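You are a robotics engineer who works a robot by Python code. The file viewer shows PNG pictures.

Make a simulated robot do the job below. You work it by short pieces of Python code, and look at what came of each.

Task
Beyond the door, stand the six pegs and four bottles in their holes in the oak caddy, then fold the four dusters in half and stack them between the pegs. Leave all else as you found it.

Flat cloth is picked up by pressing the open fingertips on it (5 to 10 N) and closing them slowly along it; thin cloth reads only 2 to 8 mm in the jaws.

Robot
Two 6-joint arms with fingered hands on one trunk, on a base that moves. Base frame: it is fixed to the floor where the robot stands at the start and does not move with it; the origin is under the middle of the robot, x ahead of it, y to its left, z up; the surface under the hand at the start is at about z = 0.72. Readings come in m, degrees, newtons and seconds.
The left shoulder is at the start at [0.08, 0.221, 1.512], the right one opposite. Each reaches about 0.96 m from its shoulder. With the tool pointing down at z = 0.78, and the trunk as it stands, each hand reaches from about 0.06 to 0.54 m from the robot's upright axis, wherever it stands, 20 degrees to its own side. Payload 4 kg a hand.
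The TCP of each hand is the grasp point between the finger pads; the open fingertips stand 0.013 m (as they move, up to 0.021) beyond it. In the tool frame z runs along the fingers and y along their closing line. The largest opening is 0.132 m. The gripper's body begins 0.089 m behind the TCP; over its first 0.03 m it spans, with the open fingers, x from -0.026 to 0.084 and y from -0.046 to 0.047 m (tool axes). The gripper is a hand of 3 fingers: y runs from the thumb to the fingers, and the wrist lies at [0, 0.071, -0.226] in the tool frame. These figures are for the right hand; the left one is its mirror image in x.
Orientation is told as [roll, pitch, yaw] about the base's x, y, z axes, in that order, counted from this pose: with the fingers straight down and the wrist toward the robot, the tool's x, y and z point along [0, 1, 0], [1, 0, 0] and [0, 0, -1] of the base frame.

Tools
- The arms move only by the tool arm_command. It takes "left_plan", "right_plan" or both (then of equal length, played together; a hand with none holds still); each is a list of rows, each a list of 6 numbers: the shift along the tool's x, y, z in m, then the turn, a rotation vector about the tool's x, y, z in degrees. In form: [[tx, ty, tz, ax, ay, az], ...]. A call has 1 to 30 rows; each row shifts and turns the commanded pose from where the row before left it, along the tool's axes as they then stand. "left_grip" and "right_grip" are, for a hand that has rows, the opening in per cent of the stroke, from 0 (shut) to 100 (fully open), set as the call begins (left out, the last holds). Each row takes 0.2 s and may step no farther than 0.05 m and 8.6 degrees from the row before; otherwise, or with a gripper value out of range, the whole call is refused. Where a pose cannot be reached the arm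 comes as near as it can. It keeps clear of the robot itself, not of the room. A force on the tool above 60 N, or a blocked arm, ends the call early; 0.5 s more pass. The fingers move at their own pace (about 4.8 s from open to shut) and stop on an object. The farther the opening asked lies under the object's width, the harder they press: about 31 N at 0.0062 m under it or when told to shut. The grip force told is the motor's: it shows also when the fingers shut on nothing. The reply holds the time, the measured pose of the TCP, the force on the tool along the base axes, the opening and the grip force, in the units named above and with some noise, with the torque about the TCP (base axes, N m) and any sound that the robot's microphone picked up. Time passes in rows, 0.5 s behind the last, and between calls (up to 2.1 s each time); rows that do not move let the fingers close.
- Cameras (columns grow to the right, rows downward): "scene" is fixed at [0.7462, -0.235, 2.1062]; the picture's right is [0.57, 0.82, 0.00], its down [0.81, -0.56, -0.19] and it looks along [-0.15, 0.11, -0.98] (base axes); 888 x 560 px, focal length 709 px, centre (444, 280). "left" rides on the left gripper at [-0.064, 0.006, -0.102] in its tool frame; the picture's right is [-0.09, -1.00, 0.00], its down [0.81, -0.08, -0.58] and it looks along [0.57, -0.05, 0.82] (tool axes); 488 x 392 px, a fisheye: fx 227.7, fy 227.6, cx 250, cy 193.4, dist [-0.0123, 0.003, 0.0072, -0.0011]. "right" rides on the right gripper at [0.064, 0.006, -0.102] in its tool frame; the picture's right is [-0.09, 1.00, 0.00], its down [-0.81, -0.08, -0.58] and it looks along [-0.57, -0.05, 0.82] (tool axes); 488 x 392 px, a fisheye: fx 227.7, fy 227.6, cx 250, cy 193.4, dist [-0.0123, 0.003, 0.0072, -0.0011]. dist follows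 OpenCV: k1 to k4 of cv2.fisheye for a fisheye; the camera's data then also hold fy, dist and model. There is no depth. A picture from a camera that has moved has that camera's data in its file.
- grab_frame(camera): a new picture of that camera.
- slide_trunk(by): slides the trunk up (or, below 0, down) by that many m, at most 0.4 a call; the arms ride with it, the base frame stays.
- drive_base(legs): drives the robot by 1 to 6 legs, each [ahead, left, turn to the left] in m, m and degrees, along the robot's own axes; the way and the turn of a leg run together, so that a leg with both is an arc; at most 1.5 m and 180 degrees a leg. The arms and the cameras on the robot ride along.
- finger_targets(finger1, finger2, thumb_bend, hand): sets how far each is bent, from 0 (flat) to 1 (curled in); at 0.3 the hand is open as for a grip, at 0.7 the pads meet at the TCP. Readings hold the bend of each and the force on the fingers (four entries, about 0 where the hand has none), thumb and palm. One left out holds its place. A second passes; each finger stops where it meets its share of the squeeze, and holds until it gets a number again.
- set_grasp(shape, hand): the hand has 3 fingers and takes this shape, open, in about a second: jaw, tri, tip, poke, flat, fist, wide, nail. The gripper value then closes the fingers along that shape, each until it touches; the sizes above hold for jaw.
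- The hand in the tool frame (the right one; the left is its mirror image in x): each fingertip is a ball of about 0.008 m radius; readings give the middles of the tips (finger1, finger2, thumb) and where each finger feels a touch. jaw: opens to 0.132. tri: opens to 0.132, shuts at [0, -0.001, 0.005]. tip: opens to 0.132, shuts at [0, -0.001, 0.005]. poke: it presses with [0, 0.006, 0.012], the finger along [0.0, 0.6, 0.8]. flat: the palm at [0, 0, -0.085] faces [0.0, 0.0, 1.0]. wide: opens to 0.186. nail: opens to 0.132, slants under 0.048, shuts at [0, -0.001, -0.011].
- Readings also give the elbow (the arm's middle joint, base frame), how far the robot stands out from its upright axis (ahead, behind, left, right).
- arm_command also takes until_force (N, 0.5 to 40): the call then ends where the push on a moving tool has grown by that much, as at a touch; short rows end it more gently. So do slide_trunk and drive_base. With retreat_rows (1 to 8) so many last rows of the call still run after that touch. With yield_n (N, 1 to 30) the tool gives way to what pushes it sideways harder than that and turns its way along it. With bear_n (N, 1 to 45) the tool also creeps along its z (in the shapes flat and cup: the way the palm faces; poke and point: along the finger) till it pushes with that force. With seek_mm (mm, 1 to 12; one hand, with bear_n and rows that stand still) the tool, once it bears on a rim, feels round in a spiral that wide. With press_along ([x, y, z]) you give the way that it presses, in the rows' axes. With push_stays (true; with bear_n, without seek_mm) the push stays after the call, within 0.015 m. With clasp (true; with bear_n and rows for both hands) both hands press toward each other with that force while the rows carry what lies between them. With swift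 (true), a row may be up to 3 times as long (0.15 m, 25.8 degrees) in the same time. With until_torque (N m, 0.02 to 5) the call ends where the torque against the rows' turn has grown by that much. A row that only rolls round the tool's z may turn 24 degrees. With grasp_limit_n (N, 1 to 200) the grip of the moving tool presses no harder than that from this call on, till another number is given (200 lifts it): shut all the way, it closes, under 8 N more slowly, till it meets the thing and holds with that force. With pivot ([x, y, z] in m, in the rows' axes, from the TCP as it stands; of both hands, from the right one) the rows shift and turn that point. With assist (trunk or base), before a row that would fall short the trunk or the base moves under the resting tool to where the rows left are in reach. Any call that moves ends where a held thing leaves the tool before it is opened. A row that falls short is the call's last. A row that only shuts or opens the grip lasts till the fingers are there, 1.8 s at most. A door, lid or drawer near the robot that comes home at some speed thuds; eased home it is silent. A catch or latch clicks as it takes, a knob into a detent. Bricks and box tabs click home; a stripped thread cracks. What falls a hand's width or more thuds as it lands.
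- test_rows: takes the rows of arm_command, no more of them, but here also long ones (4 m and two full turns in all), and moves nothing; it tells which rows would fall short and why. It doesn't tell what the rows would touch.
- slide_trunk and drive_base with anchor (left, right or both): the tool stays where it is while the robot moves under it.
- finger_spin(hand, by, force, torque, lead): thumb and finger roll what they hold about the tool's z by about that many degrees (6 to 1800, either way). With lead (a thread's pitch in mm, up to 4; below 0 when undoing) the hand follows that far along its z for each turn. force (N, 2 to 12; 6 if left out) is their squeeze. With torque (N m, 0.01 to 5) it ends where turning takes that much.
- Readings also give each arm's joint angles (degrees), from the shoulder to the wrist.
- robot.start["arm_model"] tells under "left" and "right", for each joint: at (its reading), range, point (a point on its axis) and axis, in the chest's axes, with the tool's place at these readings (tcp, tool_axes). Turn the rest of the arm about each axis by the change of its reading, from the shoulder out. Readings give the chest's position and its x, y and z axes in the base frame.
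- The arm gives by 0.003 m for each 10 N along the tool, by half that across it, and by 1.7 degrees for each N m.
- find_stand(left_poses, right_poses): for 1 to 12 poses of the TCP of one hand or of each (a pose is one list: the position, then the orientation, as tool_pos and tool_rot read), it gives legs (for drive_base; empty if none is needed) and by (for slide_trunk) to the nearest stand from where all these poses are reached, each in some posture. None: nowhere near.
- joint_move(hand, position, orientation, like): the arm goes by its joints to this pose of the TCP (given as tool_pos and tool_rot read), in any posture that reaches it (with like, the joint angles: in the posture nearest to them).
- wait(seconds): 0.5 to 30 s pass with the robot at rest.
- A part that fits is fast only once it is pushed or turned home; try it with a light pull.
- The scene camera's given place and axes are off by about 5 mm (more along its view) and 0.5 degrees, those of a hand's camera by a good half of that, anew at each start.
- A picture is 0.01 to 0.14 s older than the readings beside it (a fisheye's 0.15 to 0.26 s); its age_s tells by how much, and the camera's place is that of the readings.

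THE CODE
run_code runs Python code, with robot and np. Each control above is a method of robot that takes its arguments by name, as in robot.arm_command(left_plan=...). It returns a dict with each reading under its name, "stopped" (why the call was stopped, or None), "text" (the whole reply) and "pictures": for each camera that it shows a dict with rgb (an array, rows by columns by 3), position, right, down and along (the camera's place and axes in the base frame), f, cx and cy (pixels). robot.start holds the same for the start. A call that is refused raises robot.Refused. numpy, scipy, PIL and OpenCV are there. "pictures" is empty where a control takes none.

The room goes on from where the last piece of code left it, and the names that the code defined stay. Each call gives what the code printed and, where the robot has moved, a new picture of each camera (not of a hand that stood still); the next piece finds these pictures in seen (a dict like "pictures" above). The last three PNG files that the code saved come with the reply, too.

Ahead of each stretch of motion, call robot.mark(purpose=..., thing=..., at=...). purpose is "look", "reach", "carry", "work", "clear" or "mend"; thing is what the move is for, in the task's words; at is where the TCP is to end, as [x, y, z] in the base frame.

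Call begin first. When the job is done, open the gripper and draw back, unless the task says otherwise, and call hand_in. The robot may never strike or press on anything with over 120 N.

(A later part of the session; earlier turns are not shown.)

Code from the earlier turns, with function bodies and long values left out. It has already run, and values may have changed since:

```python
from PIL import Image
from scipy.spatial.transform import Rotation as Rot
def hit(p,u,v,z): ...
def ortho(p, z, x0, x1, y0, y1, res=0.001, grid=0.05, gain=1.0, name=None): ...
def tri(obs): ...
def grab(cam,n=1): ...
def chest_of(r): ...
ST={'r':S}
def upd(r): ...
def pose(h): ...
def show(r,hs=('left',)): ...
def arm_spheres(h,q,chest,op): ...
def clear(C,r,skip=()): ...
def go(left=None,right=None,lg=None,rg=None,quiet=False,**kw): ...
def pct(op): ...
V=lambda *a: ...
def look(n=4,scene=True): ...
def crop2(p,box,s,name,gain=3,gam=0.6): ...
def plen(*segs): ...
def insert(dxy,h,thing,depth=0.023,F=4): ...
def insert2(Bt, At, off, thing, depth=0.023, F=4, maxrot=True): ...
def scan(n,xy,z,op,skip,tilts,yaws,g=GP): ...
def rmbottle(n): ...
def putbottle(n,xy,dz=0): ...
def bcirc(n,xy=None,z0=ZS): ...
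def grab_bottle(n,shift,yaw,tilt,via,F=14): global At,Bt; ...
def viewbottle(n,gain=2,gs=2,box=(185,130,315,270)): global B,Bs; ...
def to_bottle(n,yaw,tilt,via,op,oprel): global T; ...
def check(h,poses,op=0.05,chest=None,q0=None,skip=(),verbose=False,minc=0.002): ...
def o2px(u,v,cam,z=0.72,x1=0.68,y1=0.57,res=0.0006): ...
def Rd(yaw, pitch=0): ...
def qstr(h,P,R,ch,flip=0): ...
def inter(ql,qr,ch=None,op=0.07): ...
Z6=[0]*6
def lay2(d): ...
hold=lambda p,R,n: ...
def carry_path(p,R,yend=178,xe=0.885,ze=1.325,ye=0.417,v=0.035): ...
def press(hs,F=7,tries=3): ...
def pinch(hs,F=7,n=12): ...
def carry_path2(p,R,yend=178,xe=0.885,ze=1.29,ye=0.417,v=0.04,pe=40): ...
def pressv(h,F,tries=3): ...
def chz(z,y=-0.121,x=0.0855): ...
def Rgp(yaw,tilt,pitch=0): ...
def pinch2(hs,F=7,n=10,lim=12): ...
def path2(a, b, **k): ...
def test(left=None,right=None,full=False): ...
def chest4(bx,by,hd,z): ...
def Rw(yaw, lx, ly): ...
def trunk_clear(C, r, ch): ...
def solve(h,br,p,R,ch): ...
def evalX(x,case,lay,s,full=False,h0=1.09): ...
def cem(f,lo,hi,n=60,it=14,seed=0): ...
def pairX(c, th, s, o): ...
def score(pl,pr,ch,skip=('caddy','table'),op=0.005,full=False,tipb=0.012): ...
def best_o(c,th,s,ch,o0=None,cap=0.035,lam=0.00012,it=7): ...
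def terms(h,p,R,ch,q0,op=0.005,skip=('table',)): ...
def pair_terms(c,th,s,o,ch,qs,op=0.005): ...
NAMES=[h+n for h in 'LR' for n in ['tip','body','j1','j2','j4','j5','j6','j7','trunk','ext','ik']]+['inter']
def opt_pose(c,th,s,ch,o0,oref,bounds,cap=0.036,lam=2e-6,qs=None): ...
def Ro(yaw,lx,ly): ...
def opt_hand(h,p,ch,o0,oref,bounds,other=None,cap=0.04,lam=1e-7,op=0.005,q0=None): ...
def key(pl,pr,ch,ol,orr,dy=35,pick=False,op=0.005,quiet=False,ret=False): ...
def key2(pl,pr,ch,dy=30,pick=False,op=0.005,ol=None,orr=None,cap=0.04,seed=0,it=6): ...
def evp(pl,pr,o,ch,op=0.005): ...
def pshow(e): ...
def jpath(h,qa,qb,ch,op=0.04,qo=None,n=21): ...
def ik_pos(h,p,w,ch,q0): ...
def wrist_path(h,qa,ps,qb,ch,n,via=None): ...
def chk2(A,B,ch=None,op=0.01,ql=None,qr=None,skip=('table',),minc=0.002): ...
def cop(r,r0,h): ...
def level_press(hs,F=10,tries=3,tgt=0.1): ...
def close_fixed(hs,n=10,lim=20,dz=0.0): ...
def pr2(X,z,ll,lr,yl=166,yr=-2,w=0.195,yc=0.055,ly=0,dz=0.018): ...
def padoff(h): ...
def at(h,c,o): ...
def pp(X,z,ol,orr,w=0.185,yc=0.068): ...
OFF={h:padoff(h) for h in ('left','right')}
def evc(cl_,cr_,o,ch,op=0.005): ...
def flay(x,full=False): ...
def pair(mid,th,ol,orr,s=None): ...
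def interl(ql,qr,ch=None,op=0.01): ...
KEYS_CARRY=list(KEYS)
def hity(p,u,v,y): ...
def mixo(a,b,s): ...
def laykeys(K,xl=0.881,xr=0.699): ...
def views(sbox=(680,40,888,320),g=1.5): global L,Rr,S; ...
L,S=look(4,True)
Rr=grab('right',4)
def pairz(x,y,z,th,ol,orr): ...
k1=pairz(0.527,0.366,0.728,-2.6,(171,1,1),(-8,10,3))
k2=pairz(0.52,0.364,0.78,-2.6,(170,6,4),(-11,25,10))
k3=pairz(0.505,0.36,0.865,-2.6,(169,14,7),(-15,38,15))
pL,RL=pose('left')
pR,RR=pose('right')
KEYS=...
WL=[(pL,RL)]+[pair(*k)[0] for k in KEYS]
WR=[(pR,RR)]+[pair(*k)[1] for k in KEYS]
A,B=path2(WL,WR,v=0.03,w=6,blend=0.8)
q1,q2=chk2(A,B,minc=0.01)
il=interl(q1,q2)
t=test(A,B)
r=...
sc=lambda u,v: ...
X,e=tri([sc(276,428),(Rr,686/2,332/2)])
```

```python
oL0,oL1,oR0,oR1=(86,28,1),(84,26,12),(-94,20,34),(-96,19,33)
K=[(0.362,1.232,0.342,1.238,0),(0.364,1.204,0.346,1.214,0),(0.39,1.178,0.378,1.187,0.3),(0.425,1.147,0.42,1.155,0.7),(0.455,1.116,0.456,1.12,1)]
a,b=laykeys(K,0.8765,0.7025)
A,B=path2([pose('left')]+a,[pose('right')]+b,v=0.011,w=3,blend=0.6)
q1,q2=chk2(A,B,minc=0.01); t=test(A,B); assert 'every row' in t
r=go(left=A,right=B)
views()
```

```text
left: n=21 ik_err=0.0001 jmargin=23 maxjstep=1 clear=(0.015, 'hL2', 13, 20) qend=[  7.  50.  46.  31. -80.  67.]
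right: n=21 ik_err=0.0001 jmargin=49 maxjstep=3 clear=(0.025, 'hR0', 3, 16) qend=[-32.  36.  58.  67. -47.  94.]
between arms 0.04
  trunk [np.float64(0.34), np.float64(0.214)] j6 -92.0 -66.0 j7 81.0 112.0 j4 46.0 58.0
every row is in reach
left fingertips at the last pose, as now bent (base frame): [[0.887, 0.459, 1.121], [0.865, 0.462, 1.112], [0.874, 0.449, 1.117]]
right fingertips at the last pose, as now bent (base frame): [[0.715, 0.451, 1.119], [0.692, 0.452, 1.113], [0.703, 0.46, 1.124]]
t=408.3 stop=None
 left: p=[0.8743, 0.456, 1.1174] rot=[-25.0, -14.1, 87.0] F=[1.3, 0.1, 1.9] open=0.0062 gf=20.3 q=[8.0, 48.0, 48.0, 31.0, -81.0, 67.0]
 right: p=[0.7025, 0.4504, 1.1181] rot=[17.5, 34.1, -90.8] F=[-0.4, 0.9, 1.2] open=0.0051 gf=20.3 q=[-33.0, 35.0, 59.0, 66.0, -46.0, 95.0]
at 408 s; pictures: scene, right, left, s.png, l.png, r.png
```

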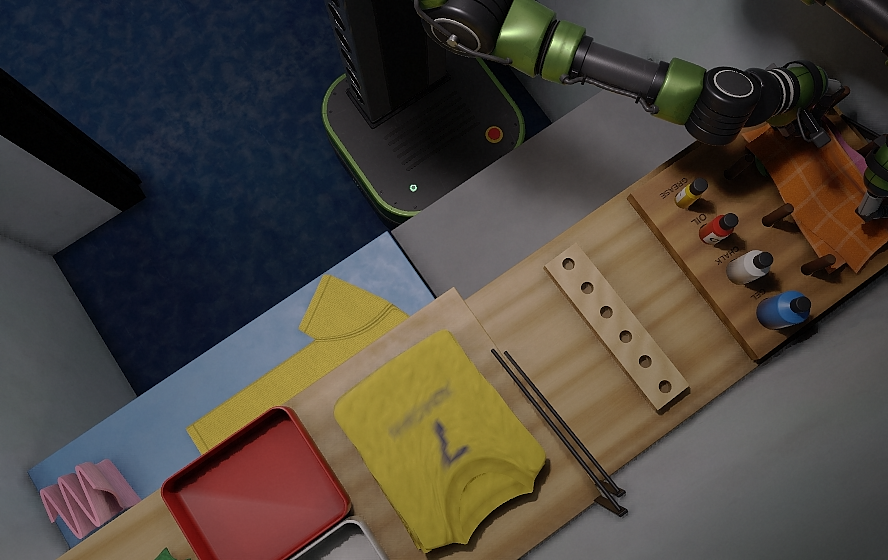

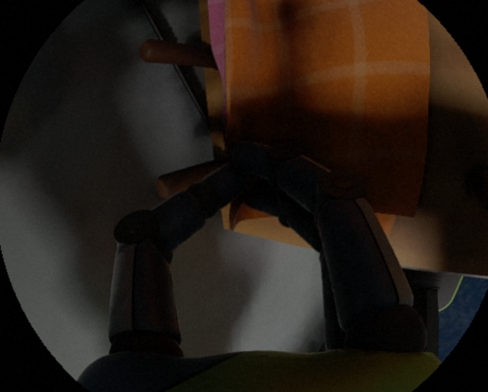

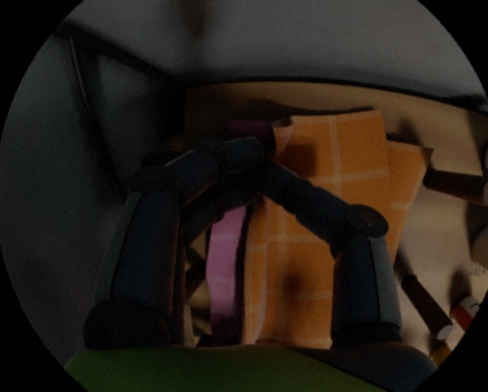

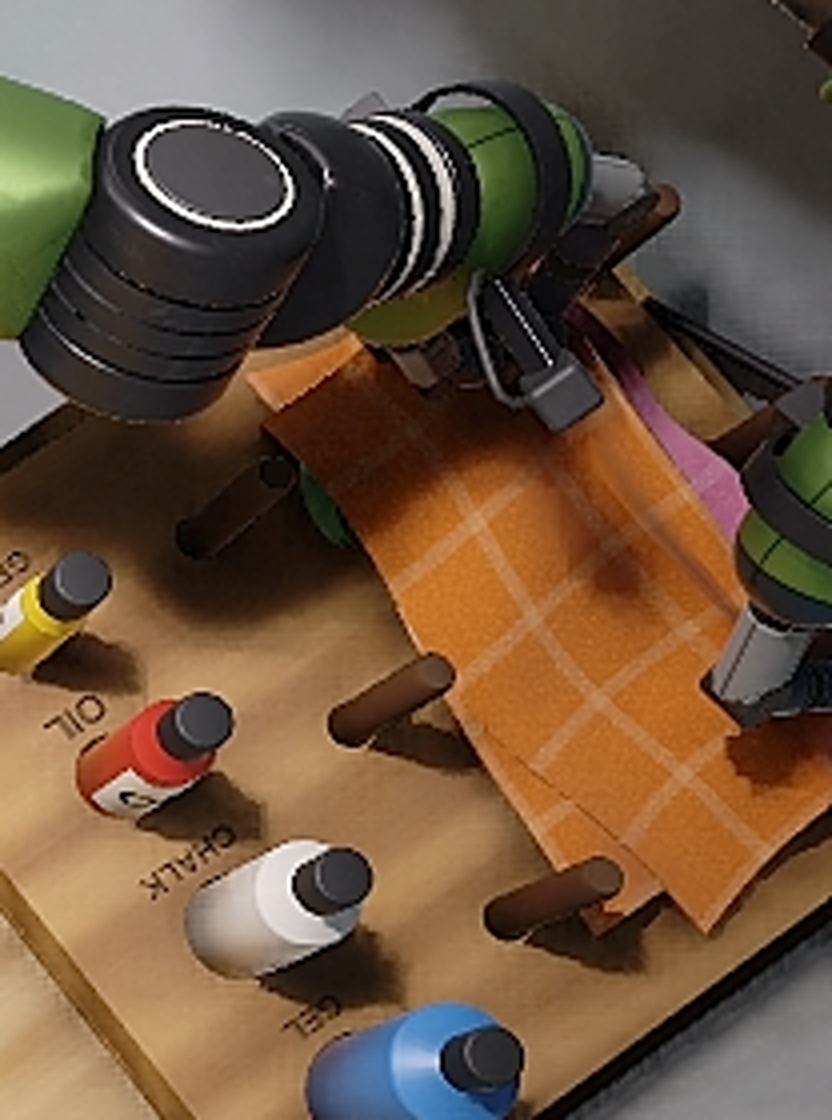

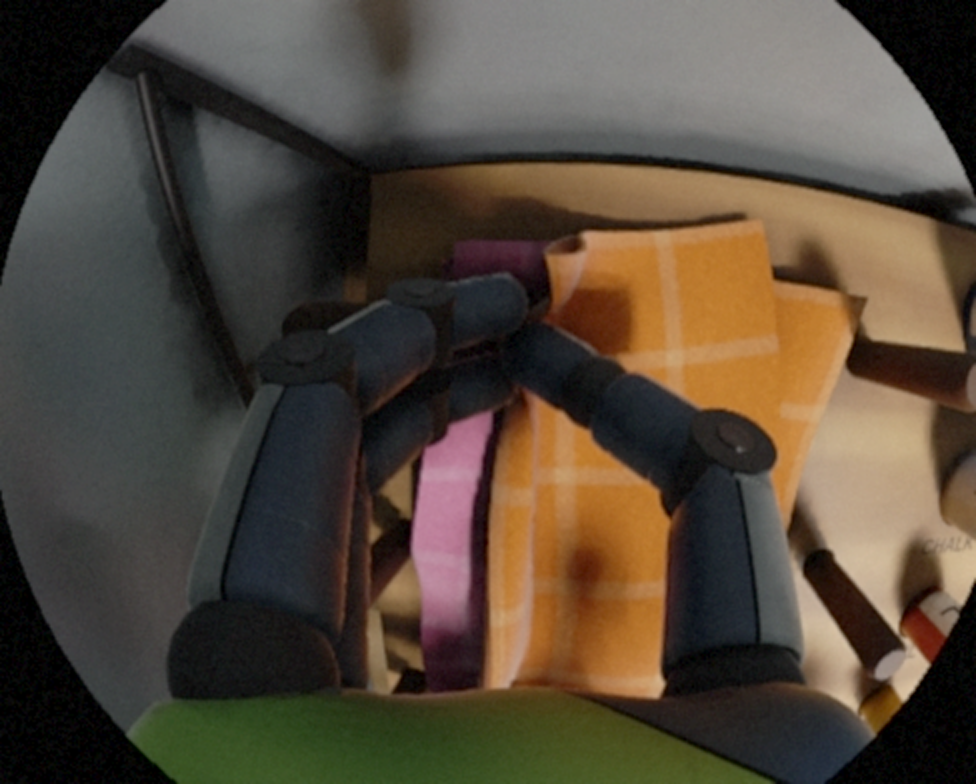

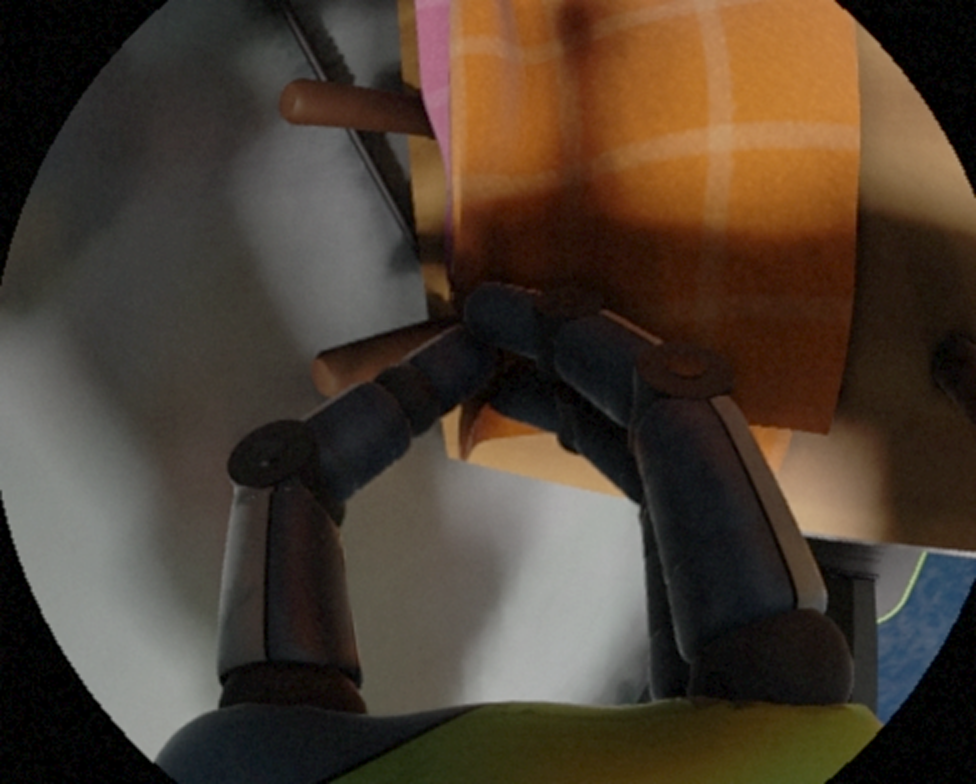

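```python
pL,RL=pose('left'); pR,RR=pose('right')
a1=(pL+V(0,0.001,-0.012),RL); b1=(pR+V(0,0.005,-0.006),RR)
A,B=path2([(pL,RL),a1],[(pR,RR),b1],n=3)
q1,q2=chk2(A,B,op=0.022,minc=0.004,skip=('table','caddy'))
r=go(left=A,right=B)
robot.mark(purpose='clear',thing='orange duster',at=[0.88,0.40,1.24])
r=upd(robot.arm_command(left_plan=[Z6],right_plan=[Z6],left_grip=pct(0.023),right_grip=pct(0.023))); show(r,('left','right'))
pL,RL=pose('left'); pR,RR=pose('right')
kl,kr=pair(V(0.785,0.395,1.235),-89,(87,28,2),(-93,20,34),s=0.18)
A,B=path2([(pL,RL),(pL+V(-0.003,-0.002,0.04),RL),kl],[(pR,RR),(pR+V(-0.004,-0.005,0.04),RR),kr],v=0.022,w=4,blend=0.6)
q1,q2=chk2(A,B,op=0.024,minc=0.004,skip=('table','caddy')); t=test(A,B); assert 'every row' in t
r=go(left=A,right=B)
views()
```

```text
left: n=3 ik_err=0.0001 jmargin=35 maxjstep=2 clear=(0.008, 'hL2', 13, 2) qend=[  7.  49.  44.  31. -79.  66.]
right: n=3 ik_err=0.0001 jmargin=54 maxjstep=1 clear=(0.018, 'hL0', 21, 2) qend=[-33.  36.  56.  68. -46.  93.]
between arms 0.037
  trunk [np.float64(0.347), np.float64(0.228)] j6 -80.0 -46.0 j7 67.0 94.0 j4 44.0 56.0
t=409.5 stop=None
 left: p=[0.875, 0.4574, 1.1057] rot=[-25.0, -14.1, 87.0] F=[0.5, 0.1, 1.9] open=0.0062 gf=19.7 q=[8.0, 49.0, 45.0, 31.0, -80.0, 66.0]
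 right: p=[0.7024, 0.4552, 1.1121] rot=[17.5, 34.1, -90.7] F=[-0.2, 0.7, 1.3] open=0.0051 gf=20.0 q=[-33.0, 36.0, 57.0, 67.0, -46.0, 93.0]
t=410.6 stop=None
 left: p=[0.875, 0.4574, 1.1056] rot=[-25.0, -14.1, 87.0] F=[1.0, 0.3, 2.0] open=0.023 gf=0.0 q=[8.0, 49.0, 45.0, 31.0, -80.0, 66.0]
 right: p=[0.7024, 0.4551, 1.112] rot=[17.5, 34.1, -90.8] F=[-0.2, 0.9, 1.3] open=0.0222 gf=0.0 q=[-33.0, 36.0, 57.0, 67.0, -46.0, 93.0]
left: n=8 ik_err=0.0001 jmargin=24 maxjstep=4 clear=(0.009, 'hL2', 13, 0) qend=[  6.  50.  63.  40. -91.  80.]
right: n=8 ik_err=0.0000 jmargin=53 maxjstep=5 clear=(0.02, 'hL0', 23, 0) qend=[-27.  32.  84.  58. -62. 111.]
between arms 0.026
  trunk [np.float64(0.345), np.float64(0.22)] j6 -91.0 -62.0 j7 80.0 111.0 j4 46.0 59.0
every row is in reach
left fingertips at the last pose, as now bent (base frame): [[0.888, 0.416, 1.24], [0.867, 0.417, 1.228], [0.875, 0.376, 1.232]]
right fingertips at the last pose, as now bent (base frame): [[0.708, 0.373, 1.222], [0.685, 0.376, 1.216], [0.694, 0.408, 1.242]]
t=412.7 stop=None
 left: p=[0.8738, 0.3977, 1.2371] rot=[-27.6, -3.6, 87.8] F=[1.3, 0.7, 1.0] open=0.0234 gf=0.0 q=[6.0, 50.0, 64.0, 40.0, -92.0, 80.0]
 right: p=[0.6937, 0.3877, 1.2338] rot=[20.9, 34.3, -86.5] F=[-0.2, 1.6, 0.9] open=0.0222 gf=0.1 q=[-27.0, 31.0, 85.0, 57.0, -62.0, 111.0]
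at 413 s; pictures: scene, right, left, s.png, l.png, r.png
```

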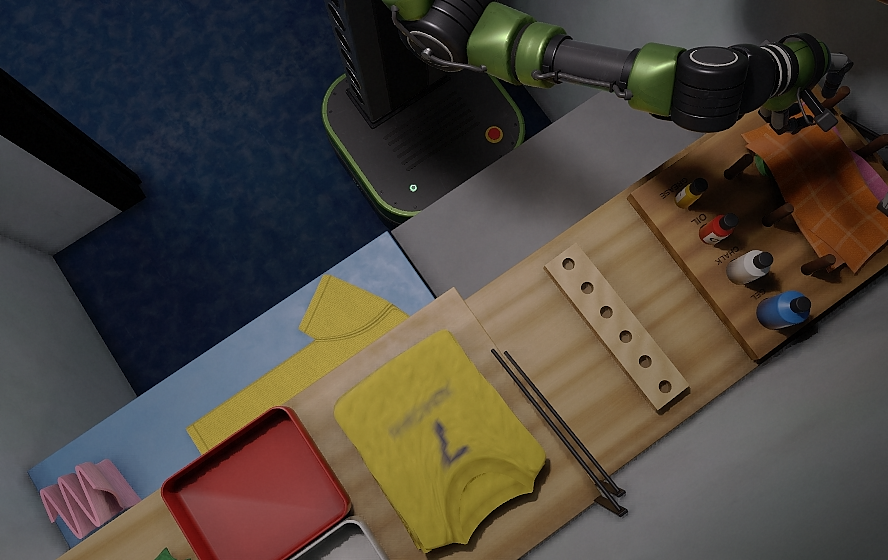

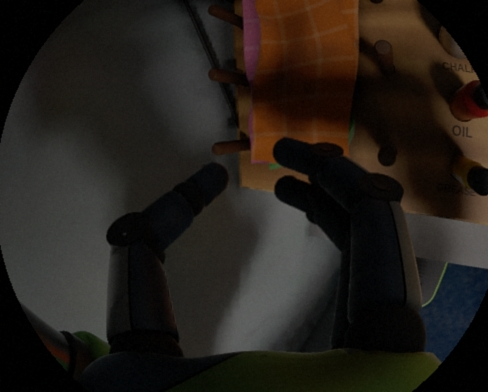

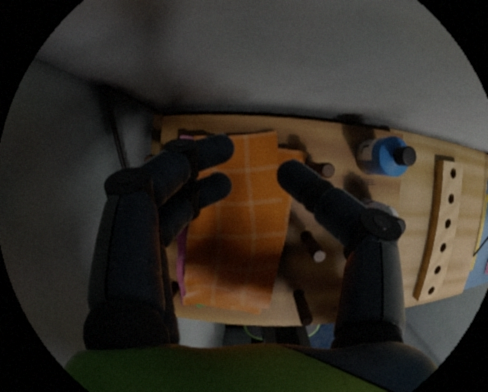

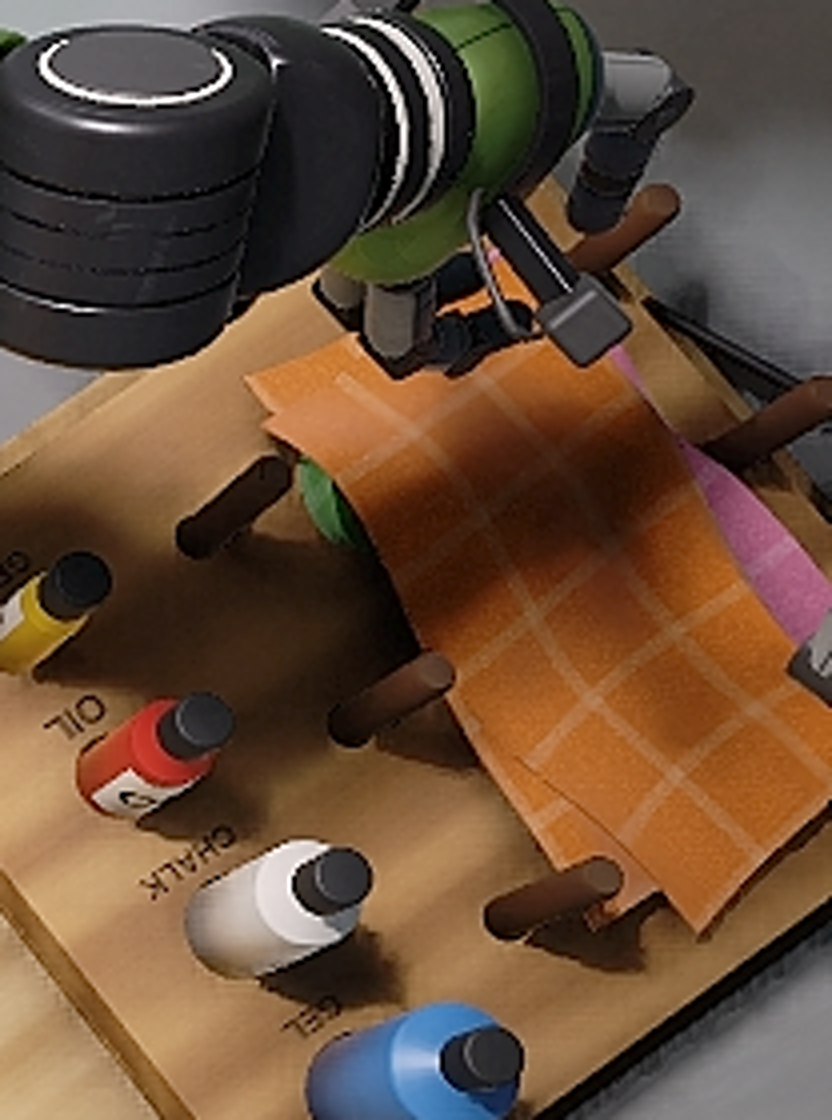

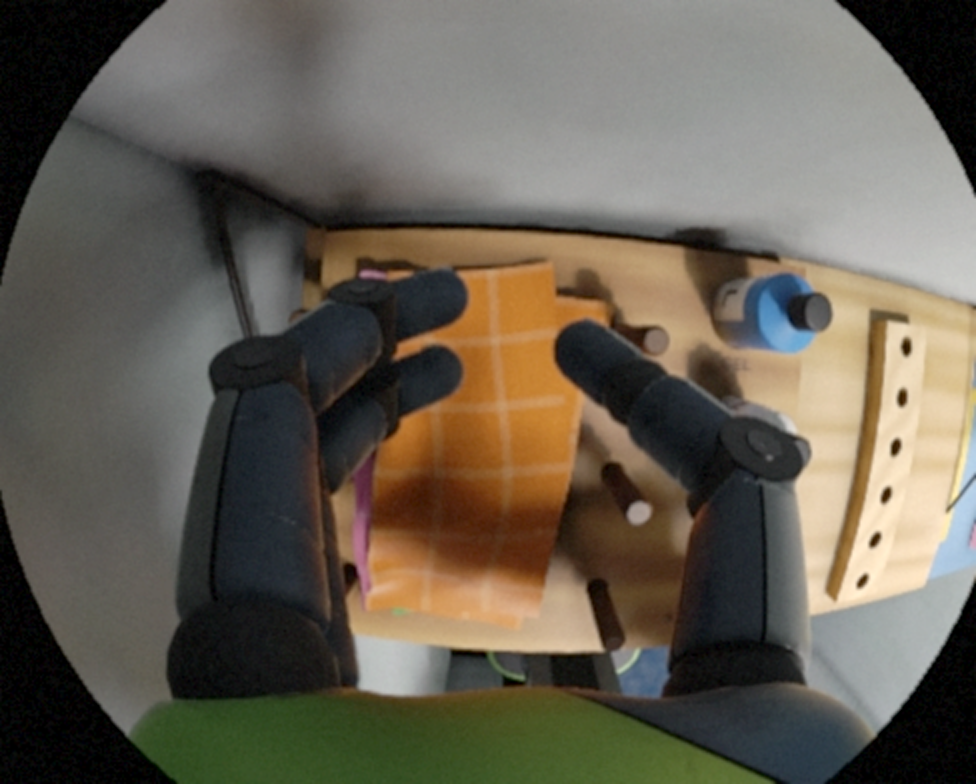

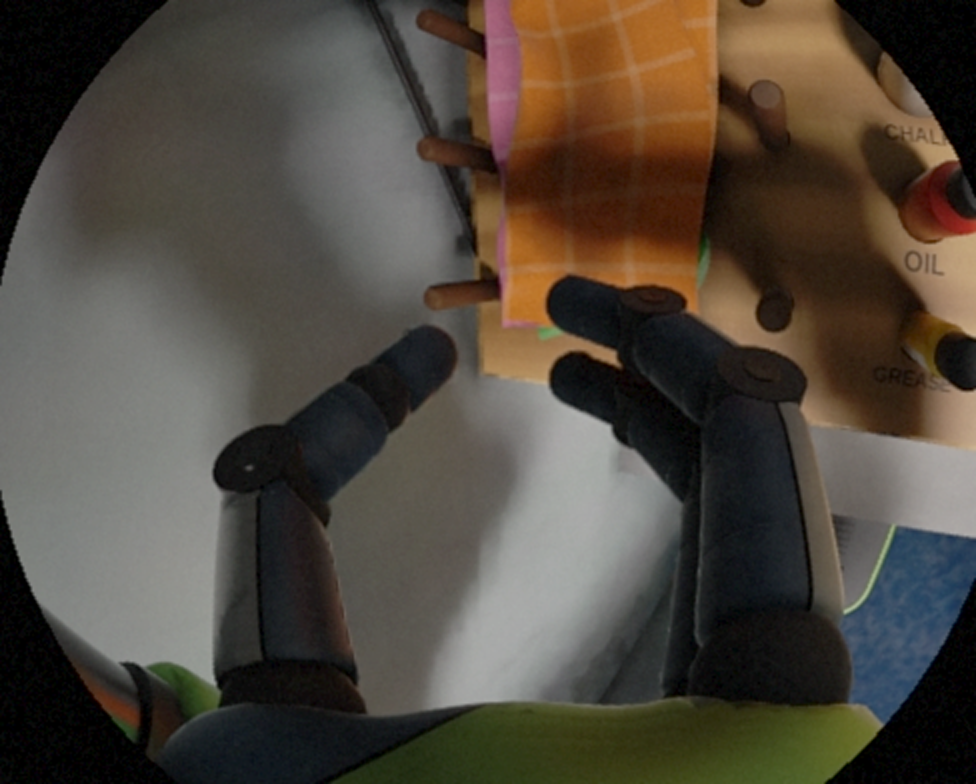

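```python
ch=chest_of(ST['r']); print(ch[0])
def ev1(h,p,o,c,op=0.035):
    q=solve(h,0,p,Ro(*o),c)
    if q is None: return None
    return terms(h,p,Ro(*o),c,q,op)
for cz in (1.22,1.26,1.30,1.33,1.36):
    c=(V(ch[0][0]-0.003,ch[0][1],cz),ch[1])
    for h,p,yaws in (('left',V(0.712,0.458,0.7175),(160,168,176)),('left',V(0.44,0.458,0.72),(160,168)),('right',V(0.705,0.293,0.7175),(-105,-120,-135)),('right',V(0.44,0.293,0.72),(-90,-105,-120))):
        s=f'{cz} {h} {p[0]}: '
        for yw in yaws:
            e=ev1(h,p,(yw,0,0),c)
            if e is None: s+=f'[{yw} none] '; continue
            k=np.argsort(e[3])[:2]; s+=f'[{yw} '+','.join(f'{NAMES[i][1:]}:{e[3][i]:.3f}' for i in k)+'] '
        print(s)
```

```text
[0.0549 0.1768 1.5566]
1.22 left 0.712: [160 body:0.013,tip:0.068] [168 body:0.011,j7:0.046] [176 body:0.011,j7:0.013] 
1.22 left 0.44: [160 body:0.013,trunk:0.024] [168 body:0.011,trunk:0.024] 
1.22 right 0.705: [-105 body:0.015,ext:0.073] [-120 body:0.015,ext:0.083] [-135 body:0.015,j7:0.040] 
1.22 right 0.44: [-90 trunk:0.094,ik:0.100] [-105 j7:0.079,trunk:0.086] [-120 j7:0.023,trunk:0.081] 
1.26 left 0.712: [160 body:0.013,tip:0.068] [168 body:0.011,j7:0.052] [176 body:0.011,j7:0.017] 
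1.26 left 0.44: [160 body:0.013,trunk:0.020] [168 body:0.011,trunk:0.021] 
1.26 right 0.705: [-105 body:0.015,ext:0.054] [-120 body:0.015,ext:0.067] [-135 body:0.015,j7:0.047] 
1.26 right 0.44: [-90 trunk:0.090,ik:0.100] [-105 trunk:0.083,j7:0.088] [-120 j7:0.028,trunk:0.078] 
1.3 left 0.712: [160 body:0.013,tip:0.068] [168 body:0.011,j7:0.059] [176 body:0.011,j7:0.021] 
1.3 left 0.44: [160 body:0.013,trunk:0.019] [168 body:0.011,trunk:0.020] 
1.3 right 0.705: [-105 body:0.002,ext:0.023] [-120 body:0.013,ext:0.043] [-135 body:0.015,ext:0.052] 
1.3 right 0.44: [-90 trunk:0.088,ik:0.100] [-105 trunk:0.081,j7:0.097] [-120 j7:0.032,trunk:0.077] 
1.33 left 0.712: [160 body:0.013,tip:0.068] [168 body:0.011,j7:0.066] [176 body:0.011,j7:0.025] 
1.33 left 0.44: [160 body:0.013,trunk:0.019] [168 body:0.011,trunk:0.020] 
1.33 right 0.705: [-105 none] [-120 body:-0.004,ext:0.002] [-135 body:0.011,ext:0.026] 
1.33 right 0.44: [-90 trunk:0.088,ik:0.100] [-105 trunk:0.081,ik:0.100] [-120 j7:0.036,trunk:0.077] 
1.36 left 0.712: [160 body:0.013,tip:0.068] [168 body:0.011,tip:0.074] [176 body:0.011,j7:0.030] 
1.36 left 0.44: [160 body:0.013,trunk:0.020] [168 body:0.011,trunk:0.021] 
1.36 right 0.705: [-105 none] [-120 none] [-135 none] 
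1.36 right 0.44: [-90 trunk:0.089,ik:0.100] [-105 trunk:0.082,ik:0.100] [-120 j7:0.041,trunk:0.077]
at 413 s; pictures: none, as the robot has not moved
```

```python
pL,RL=pose('left'); pR,RR=pose('right')
KB=[pair(*k,s=0.185) for k in KEYS_CARRY[-2::-1]]
endL=(V(0.525,0.449,1.03),Ro(168,12,5)); endR=(V(0.52,0.288,1.03),Ro(-112,14,6))
WL=[(pL,RL)]+[k[0] for k in KB]+[endL]
WR=[(pR,RR),(V(0.665,0.372,1.233),Ro(-94,19,32)),(V(0.61,0.325,1.22),Ro(-98,17,25)),(V(0.56,0.295,1.18),Ro(-104,15,16)),(V(0.53,0.288,1.11),Ro(-109,14,10)),endR]
A,B=path2(WL,WR,v=0.04,w=7,blend=0.9)
print(len(A))
q1,q2=chk2(A,B,op=0.036,minc=None); print(interl(q1,q2,op=0.036)); t=test(A,B)
ch=chest_of(ST['r'])
for dz in (0,-0.05,-0.1,-0.15,-0.2,-0.275):
    c=(ch[0]+V(0,0,dz),ch[1])
    print(dz,clear(*arm_spheres('left',q1[-1],c,0.04)),clear(*arm_spheres('right',q2[-1],c,0.04)))
c=(ch[0]+V(-0.003,0,-0.275),ch[1]); d=V(0,0,-0.275)
tL=V(0.714,0.456,0.7175); tR=V(0.708,0.295,0.7175)
A2,B2=path2([(endL[0]+d,endL[1]),(V(0.62,0.453,0.735),Ro(168,10,3)),(tL+V(-0.012,0,0.008),Ro(168,2,1)),(tL,Ro(168,0,0))],[(endR[0]+d,endR[1]),(V(0.615,0.292,0.735),Ro(-118,12,4)),(tR+V(-0.012,0,0.008),Ro(-122,2,1)),(tR,Ro(-122,0,0))],v=0.025,w=5)
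_=chk2(A2,B2,ch=c,op=0.04,ql=q1[-1],qr=q2[-1],minc=None)
```

```text
18
left: n=18 ik_err=0.0000 jmargin=13 maxjstep=9 clear=(0.026, 'wallL', 34, 3) qend=[ 10. -15. 120.  14. -56. 153.]
right: n=18 ik_err=0.0000 jmargin=29 maxjstep=5 clear=(0.074, 'hR0', 7, 2) qend=[-38.   2. 102.  19. -56. 143.]
between arms 0.044
  trunk [np.float64(0.027), np.float64(0.075)] j6 -91.0 -74.0 j7 155.0 143.0 j4 66.0 86.0
[(0.044, 51, 19), (0.049, 51, 19), (0.055, 51, 19), (0.062, 51, 19), (0.07, 51, 19), (0.078, 51, 19), (0.086, 51, 19), (0.095, 52, 19), (0.099, 28, 19), (0.094, 1, 19), (0.092, 2, 19), (0.09, 2, 19), (0.085, 24, 19), (0.079, 24, 19), (0.077, 24, 19), (0.076, 24, 19), (0.076, 24, 19), (0.076, 24, 19)]
every row is in reach
left fingertips at the last pose, as now bent (base frame): [[0.511, 0.463, 1.022], [0.507, 0.44, 1.019], [0.547, 0.443, 1.029]]
right fingertips at the last pose, as now bent (base frame): [[0.526, 0.266, 1.022], [0.504, 0.276, 1.019], [0.53, 0.309, 1.029]]
0 (np.float64(0.029685809438626327), 'wallL', 30) (np.float64(0.08437902713238696), 'shelf', 21)
-0.05 (np.float64(0.029685809438626327), 'wallL', 30) (np.float64(0.06788583702758538), 'shelf', 30)
-0.1 (np.float64(0.029685809438626327), 'wallL', 30) (np.float64(0.05201539743503768), 'shelf', 30)
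-0.15 (np.float64(0.029685809438626327), 'wallL', 30) (np.float64(0.05438340118902568), 'shelf', 30)
-0.2 (np.float64(0.029685809438626327), 'wallL', 30) (np.float64(0.07947455699893655), 'shelf', 30)
-0.275 (np.float64(0.029685809438626327), 'wallL', 30) (np.float64(0.034734638717300544), 'table', 15)
left: n=9 ik_err=0.0000 jmargin=16 maxjstep=8 clear=(0.012, 'shelf', 34, 7) qend=[  8.  22.  73.  15. -58. 156.]
right: n=9 ik_err=0.0001 jmargin=30 maxjstep=12 clear=(0.011, 'shelf', 34, 6) qend=[-27.  41.  41.  26. -50. 138.]
between arms 0.075
  trunk [np.float64(0.037), np.float64(0.081)] j6 -58.0 -56.0 j7 156.0 142.0 j4 73.0 41.0
at 413 s; pictures: scene
```

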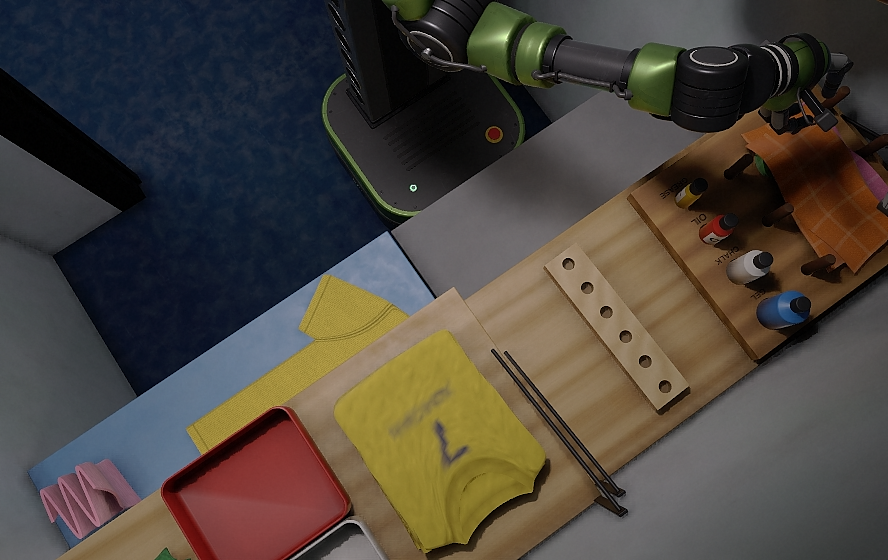

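```python
assert 'every row' in t
robot.mark(purpose='reach',thing='blue duster',at=[0.72,0.456,0.7175])
r=go(left=A,right=B,lg=pct(0.042),rg=pct(0.042))
r=upd(robot.slide_trunk(by=-0.275)); show(r,('left','right')); print(r['chest position'])
L,S=look(4,True); Rr=grab('right',4)
a=ortho(L,0.702,0.60,0.96,0.2,0.56,res=0.0007,gain=1.5)
Image.fromarray(a).save('l.png')
ortho(S,1.10,0.62,0.96,0.28,0.56,res=0.0005,gain=1.6,name='s.png')
pL,RL=pose('left'); pR,RR=pose('right')
tL=V(0.721,0.456,0.7175); tR=V(0.712,0.299,0.7175)
A,B=path2([(pL,RL),(V(0.62,0.453,0.735),Ro(168,10,3)),(tL+V(-0.014,0,0.006),Ro(168,2,1)),(tL,Ro(168,0,0))],[(pR,RR),(V(0.615,0.294,0.735),Ro(-118,12,4)),(tR+V(-0.014,0,0.006),Ro(-122,2,1)),(tR,Ro(-122,0,0))],v=0.02,w=5)
q1,q2=chk2(A,B,op=0.042,minc=None); t=test(A,B)
```

```text
t=417.5 stop=None
 left: p=[0.5263, 0.4473, 1.029] rot=[-7.4, 10.9, 167.3] F=[1.6, 1.1, -0.6] open=0.0417 gf=0.0 q=[10.0, -14.0, 120.0, 14.0, -55.0, 153.0]
 right: p=[0.5209, 0.2887, 1.0302] rot=[11.1, 10.9, -110.9] F=[-0.2, 0.4, -0.2] open=0.0402 gf=0.0 q=[-38.0, 3.0, 102.0, 19.0, -56.0, 143.0]
t=421.3 stop=None
 left: p=[0.5268, 0.4473, 0.7548] rot=[-7.4, 11.0, 167.3] F=[1.2, 1.9, -0.2] open=0.0417 gf=0.2 q=[10.0, -14.0, 120.0, 14.0, -55.0, 153.0]
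 right: p=[0.5217, 0.2881, 0.7556] rot=[11.1, 10.9, -110.9] F=[-0.6, 0.3, -0.1] open=0.0402 gf=0.1 q=[-38.0, 3.0, 102.0, 19.0, -56.0, 142.0]
[0.0513, 0.1762, 1.2815]
left: n=11 ik_err=0.0000 jmargin=16 maxjstep=7 clear=(0.013, 'shelf', 34, 8) qend=[  8.  23.  71.  15. -57. 156.]
right: n=11 ik_err=0.0001 jmargin=30 maxjstep=11 clear=(0.012, 'shelf', 34, 8) qend=[-28.  43.  38.  26. -48. 137.]
between arms 0.073
  trunk [np.float64(0.036), np.float64(0.081)] j6 -58.0 -56.0 j7 156.0 142.0 j4 71.0 38.0
every row is in reach
left fingertips at the last pose, as now bent (base frame): [[0.694, 0.474, 0.711], [0.689, 0.45, 0.711], [0.75, 0.45, 0.712]]
right fingertips at the last pose, as now bent (base frame): [[0.706, 0.269, 0.71], [0.686, 0.281, 0.712], [0.727, 0.325, 0.711]]
at 421 s; pictures: scene, right, left, l.png, s.png
```

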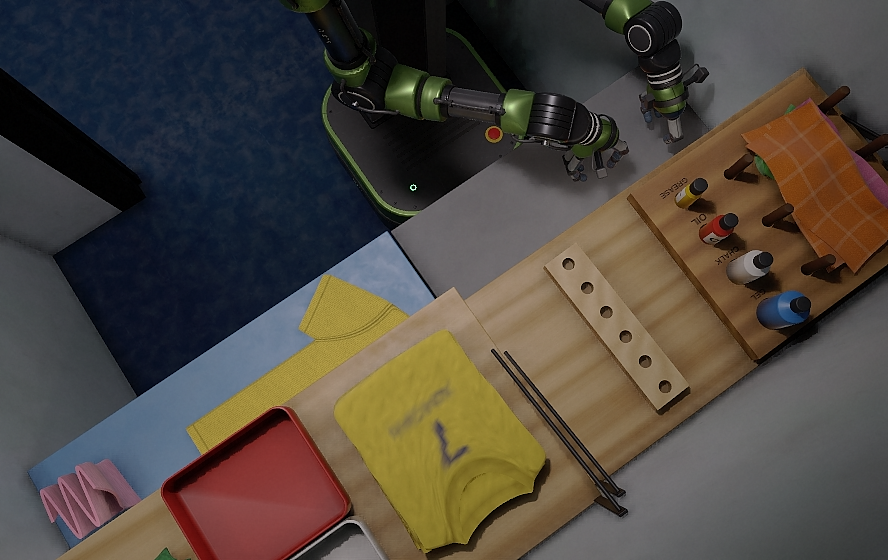

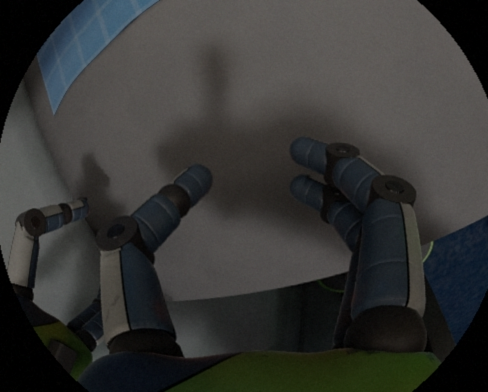

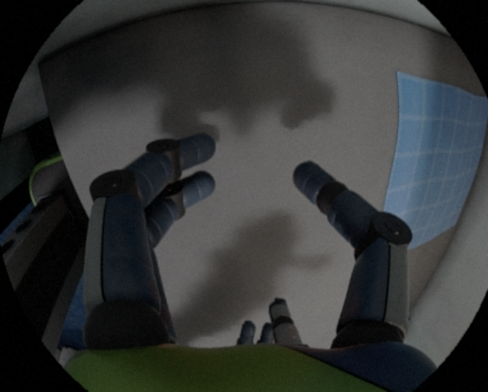

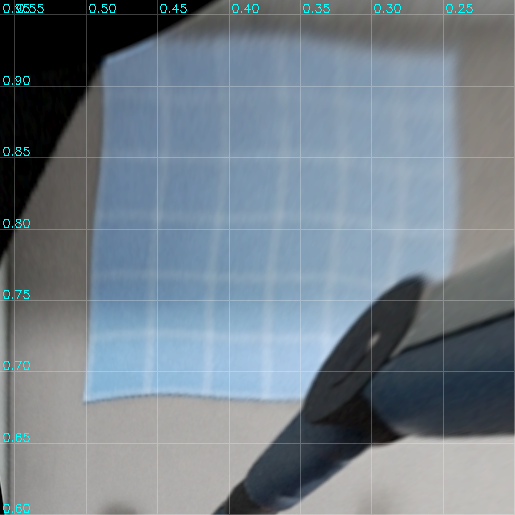

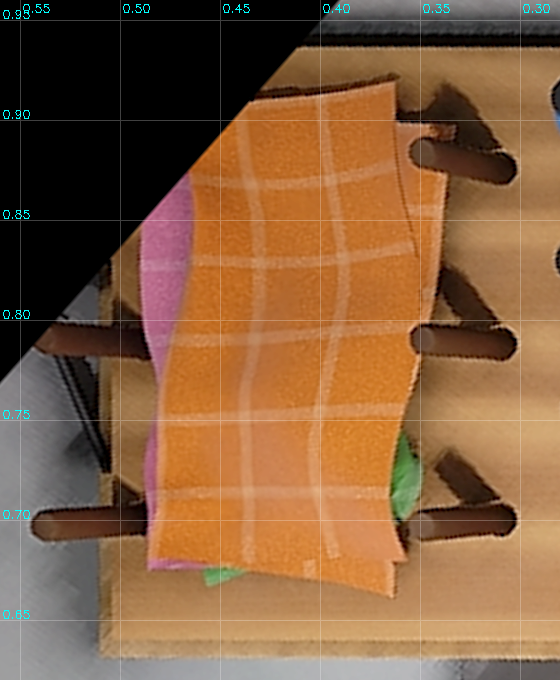

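```python
Tx=lambda d:Rot.from_rotvec([np.radians(d),0,0]).as_matrix()
A,B=path2([(pL,RL),(V(0.62,0.453,0.735),Ro(168,10,3)),(tL+V(-0.014,0,0.007),Ro(168,2,1)),(tL,Ro(168,0,0)@Tx(-0.4))],[(pR,RR),(V(0.615,0.294,0.735),Ro(-118,12,4)),(tR+V(-0.014,0,0.007),Ro(-122,2,1)),(tR,Ro(-122,0,0)@Tx(-0.4))],v=0.018,w=5)
q1,q2=chk2(A,B,op=0.042,minc=0.008); t=test(A,B); assert 'every row' in t
r=go(left=A,right=B); assert r['stopped'] is None
def level2(hs,F=10,tries=3,tgt=0.05,tol=0.55):
    r0=ST['r']; ST['r0']=r0
    r=upd(robot.arm_command(bear_n=F,**{h+'_plan':[Z6]*4 for h in hs}))
    for k in range(tries):
        a={};ok=True
        for h in hs:
            f,y,x=cop(r,r0,h); yt=r[h+'_opening']/2+0.008; u=y/yt-tgt
            p,R=pose(h); print(k,h,'F',round(f,1),'share',round(y/yt,2),'x',round(x,4),'z',p[2],[round(float((p+R@np.array(t))[2]),4) for t in r[h+'_fingertips']])
            d=-np.sign(u)*0.65 if (abs(u)>tol and f>3) else 0
            if d!=0 or f<F-3: ok=False
            a[h+'_plan']=[[0,0,0,float(d),0,0],Z6]
        if ok or k==tries-1: break
        r=upd(robot.arm_command(bear_n=F,**a))
    return ok
ok=level2(('left','right'),10,tries=3); print(ok)
if ok:
    r=close_fixed(('left','right'),n=9,lim=20,dz=0.001)
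L,S=look(4,True); Rr=grab('right',4)
crop2(L,(0,0,488,392),2,'l.png',gain=1.3,gam=0.7)
crop2(Rr,(0,0,488,392),2,'r.png',gain=1.3,gam=0.7)
```

```text
left: n=13 ik_err=0.0000 jmargin=16 maxjstep=6 clear=(0.011, 'shelf', 34, 10) qend=[  8.  24.  71.  15. -58. 156.]
right: n=13 ik_err=0.0001 jmargin=30 maxjstep=10 clear=(0.011, 'shelf', 34, 10) qend=[-28.  44.  37.  26. -48. 138.]
between arms 0.073
  trunk [np.float64(0.035), np.float64(0.08)] j6 -58.0 -56.0 j7 156.0 142.0 j4 71.0 37.0
every row is in reach
left fingertips at the last pose, as now bent (base frame): [[0.694, 0.474, 0.711], [0.689, 0.45, 0.711], [0.75, 0.45, 0.712]]
right fingertips at the last pose, as now bent (base frame): [[0.706, 0.269, 0.71], [0.686, 0.282, 0.712], [0.727, 0.325, 0.711]]
t=425.1 stop=None
 left: p=[0.7199, 0.4565, 0.7163] rot=[0.1, -0.6, 168.1] F=[1.4, 0.8, -1.5] open=0.0417 gf=0.0 q=[8.0, 23.0, 72.0, 15.0, -58.0, 156.0]
 right: p=[0.7121, 0.3, 0.716] rot=[0.1, -0.4, -121.8] F=[0.2, 0.0, 0.1] open=0.0402 gf=0.0 q=[-28.0, 42.0, 39.0, 25.0, -49.0, 138.0]
0 left F 12.8 share -0.1 x 0.0034 z 0.7149 [0.7101, 0.7101, 0.711]
0 right F 9.7 share 0.08 x -0.0106 z 0.7151 [0.7102, 0.7107, 0.7113]
True
t=428.3 stop=stopped in row 1 (right hand): the held thing left the tool; the commanded pose is now the measured one
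 left: p=[0.7206, 0.4568, 0.7142] rot=[0.3, -1.0, 167.9] F=[0.0, 2.4, 4.1] open=0.0172 gf=0.0 q=[8.0, 23.0, 71.0, 15.0, -58.0, 156.0]
 right: p=[0.714, 0.3014, 0.7141] rot=[0.2, 0.0, -121.9] F=[0.0, 0.2, -0.7] open=0.0152 gf=20.0 q=[-28.0, 43.0, 37.0, 26.0, -48.0, 138.0]
[[-0.0119, 0.0128, 0.0036], [0.0126, 0.0244, 0.0044], [0.0001, -0.0096, 0.0033]]
[[0.012, 0.0161, 0.0031], [-0.0122, 0.0174, 0.0032], [-0.0005, 0.0002, -0.0022]]
at 428 s; pictures: scene, right, left, l.png, r.png
```

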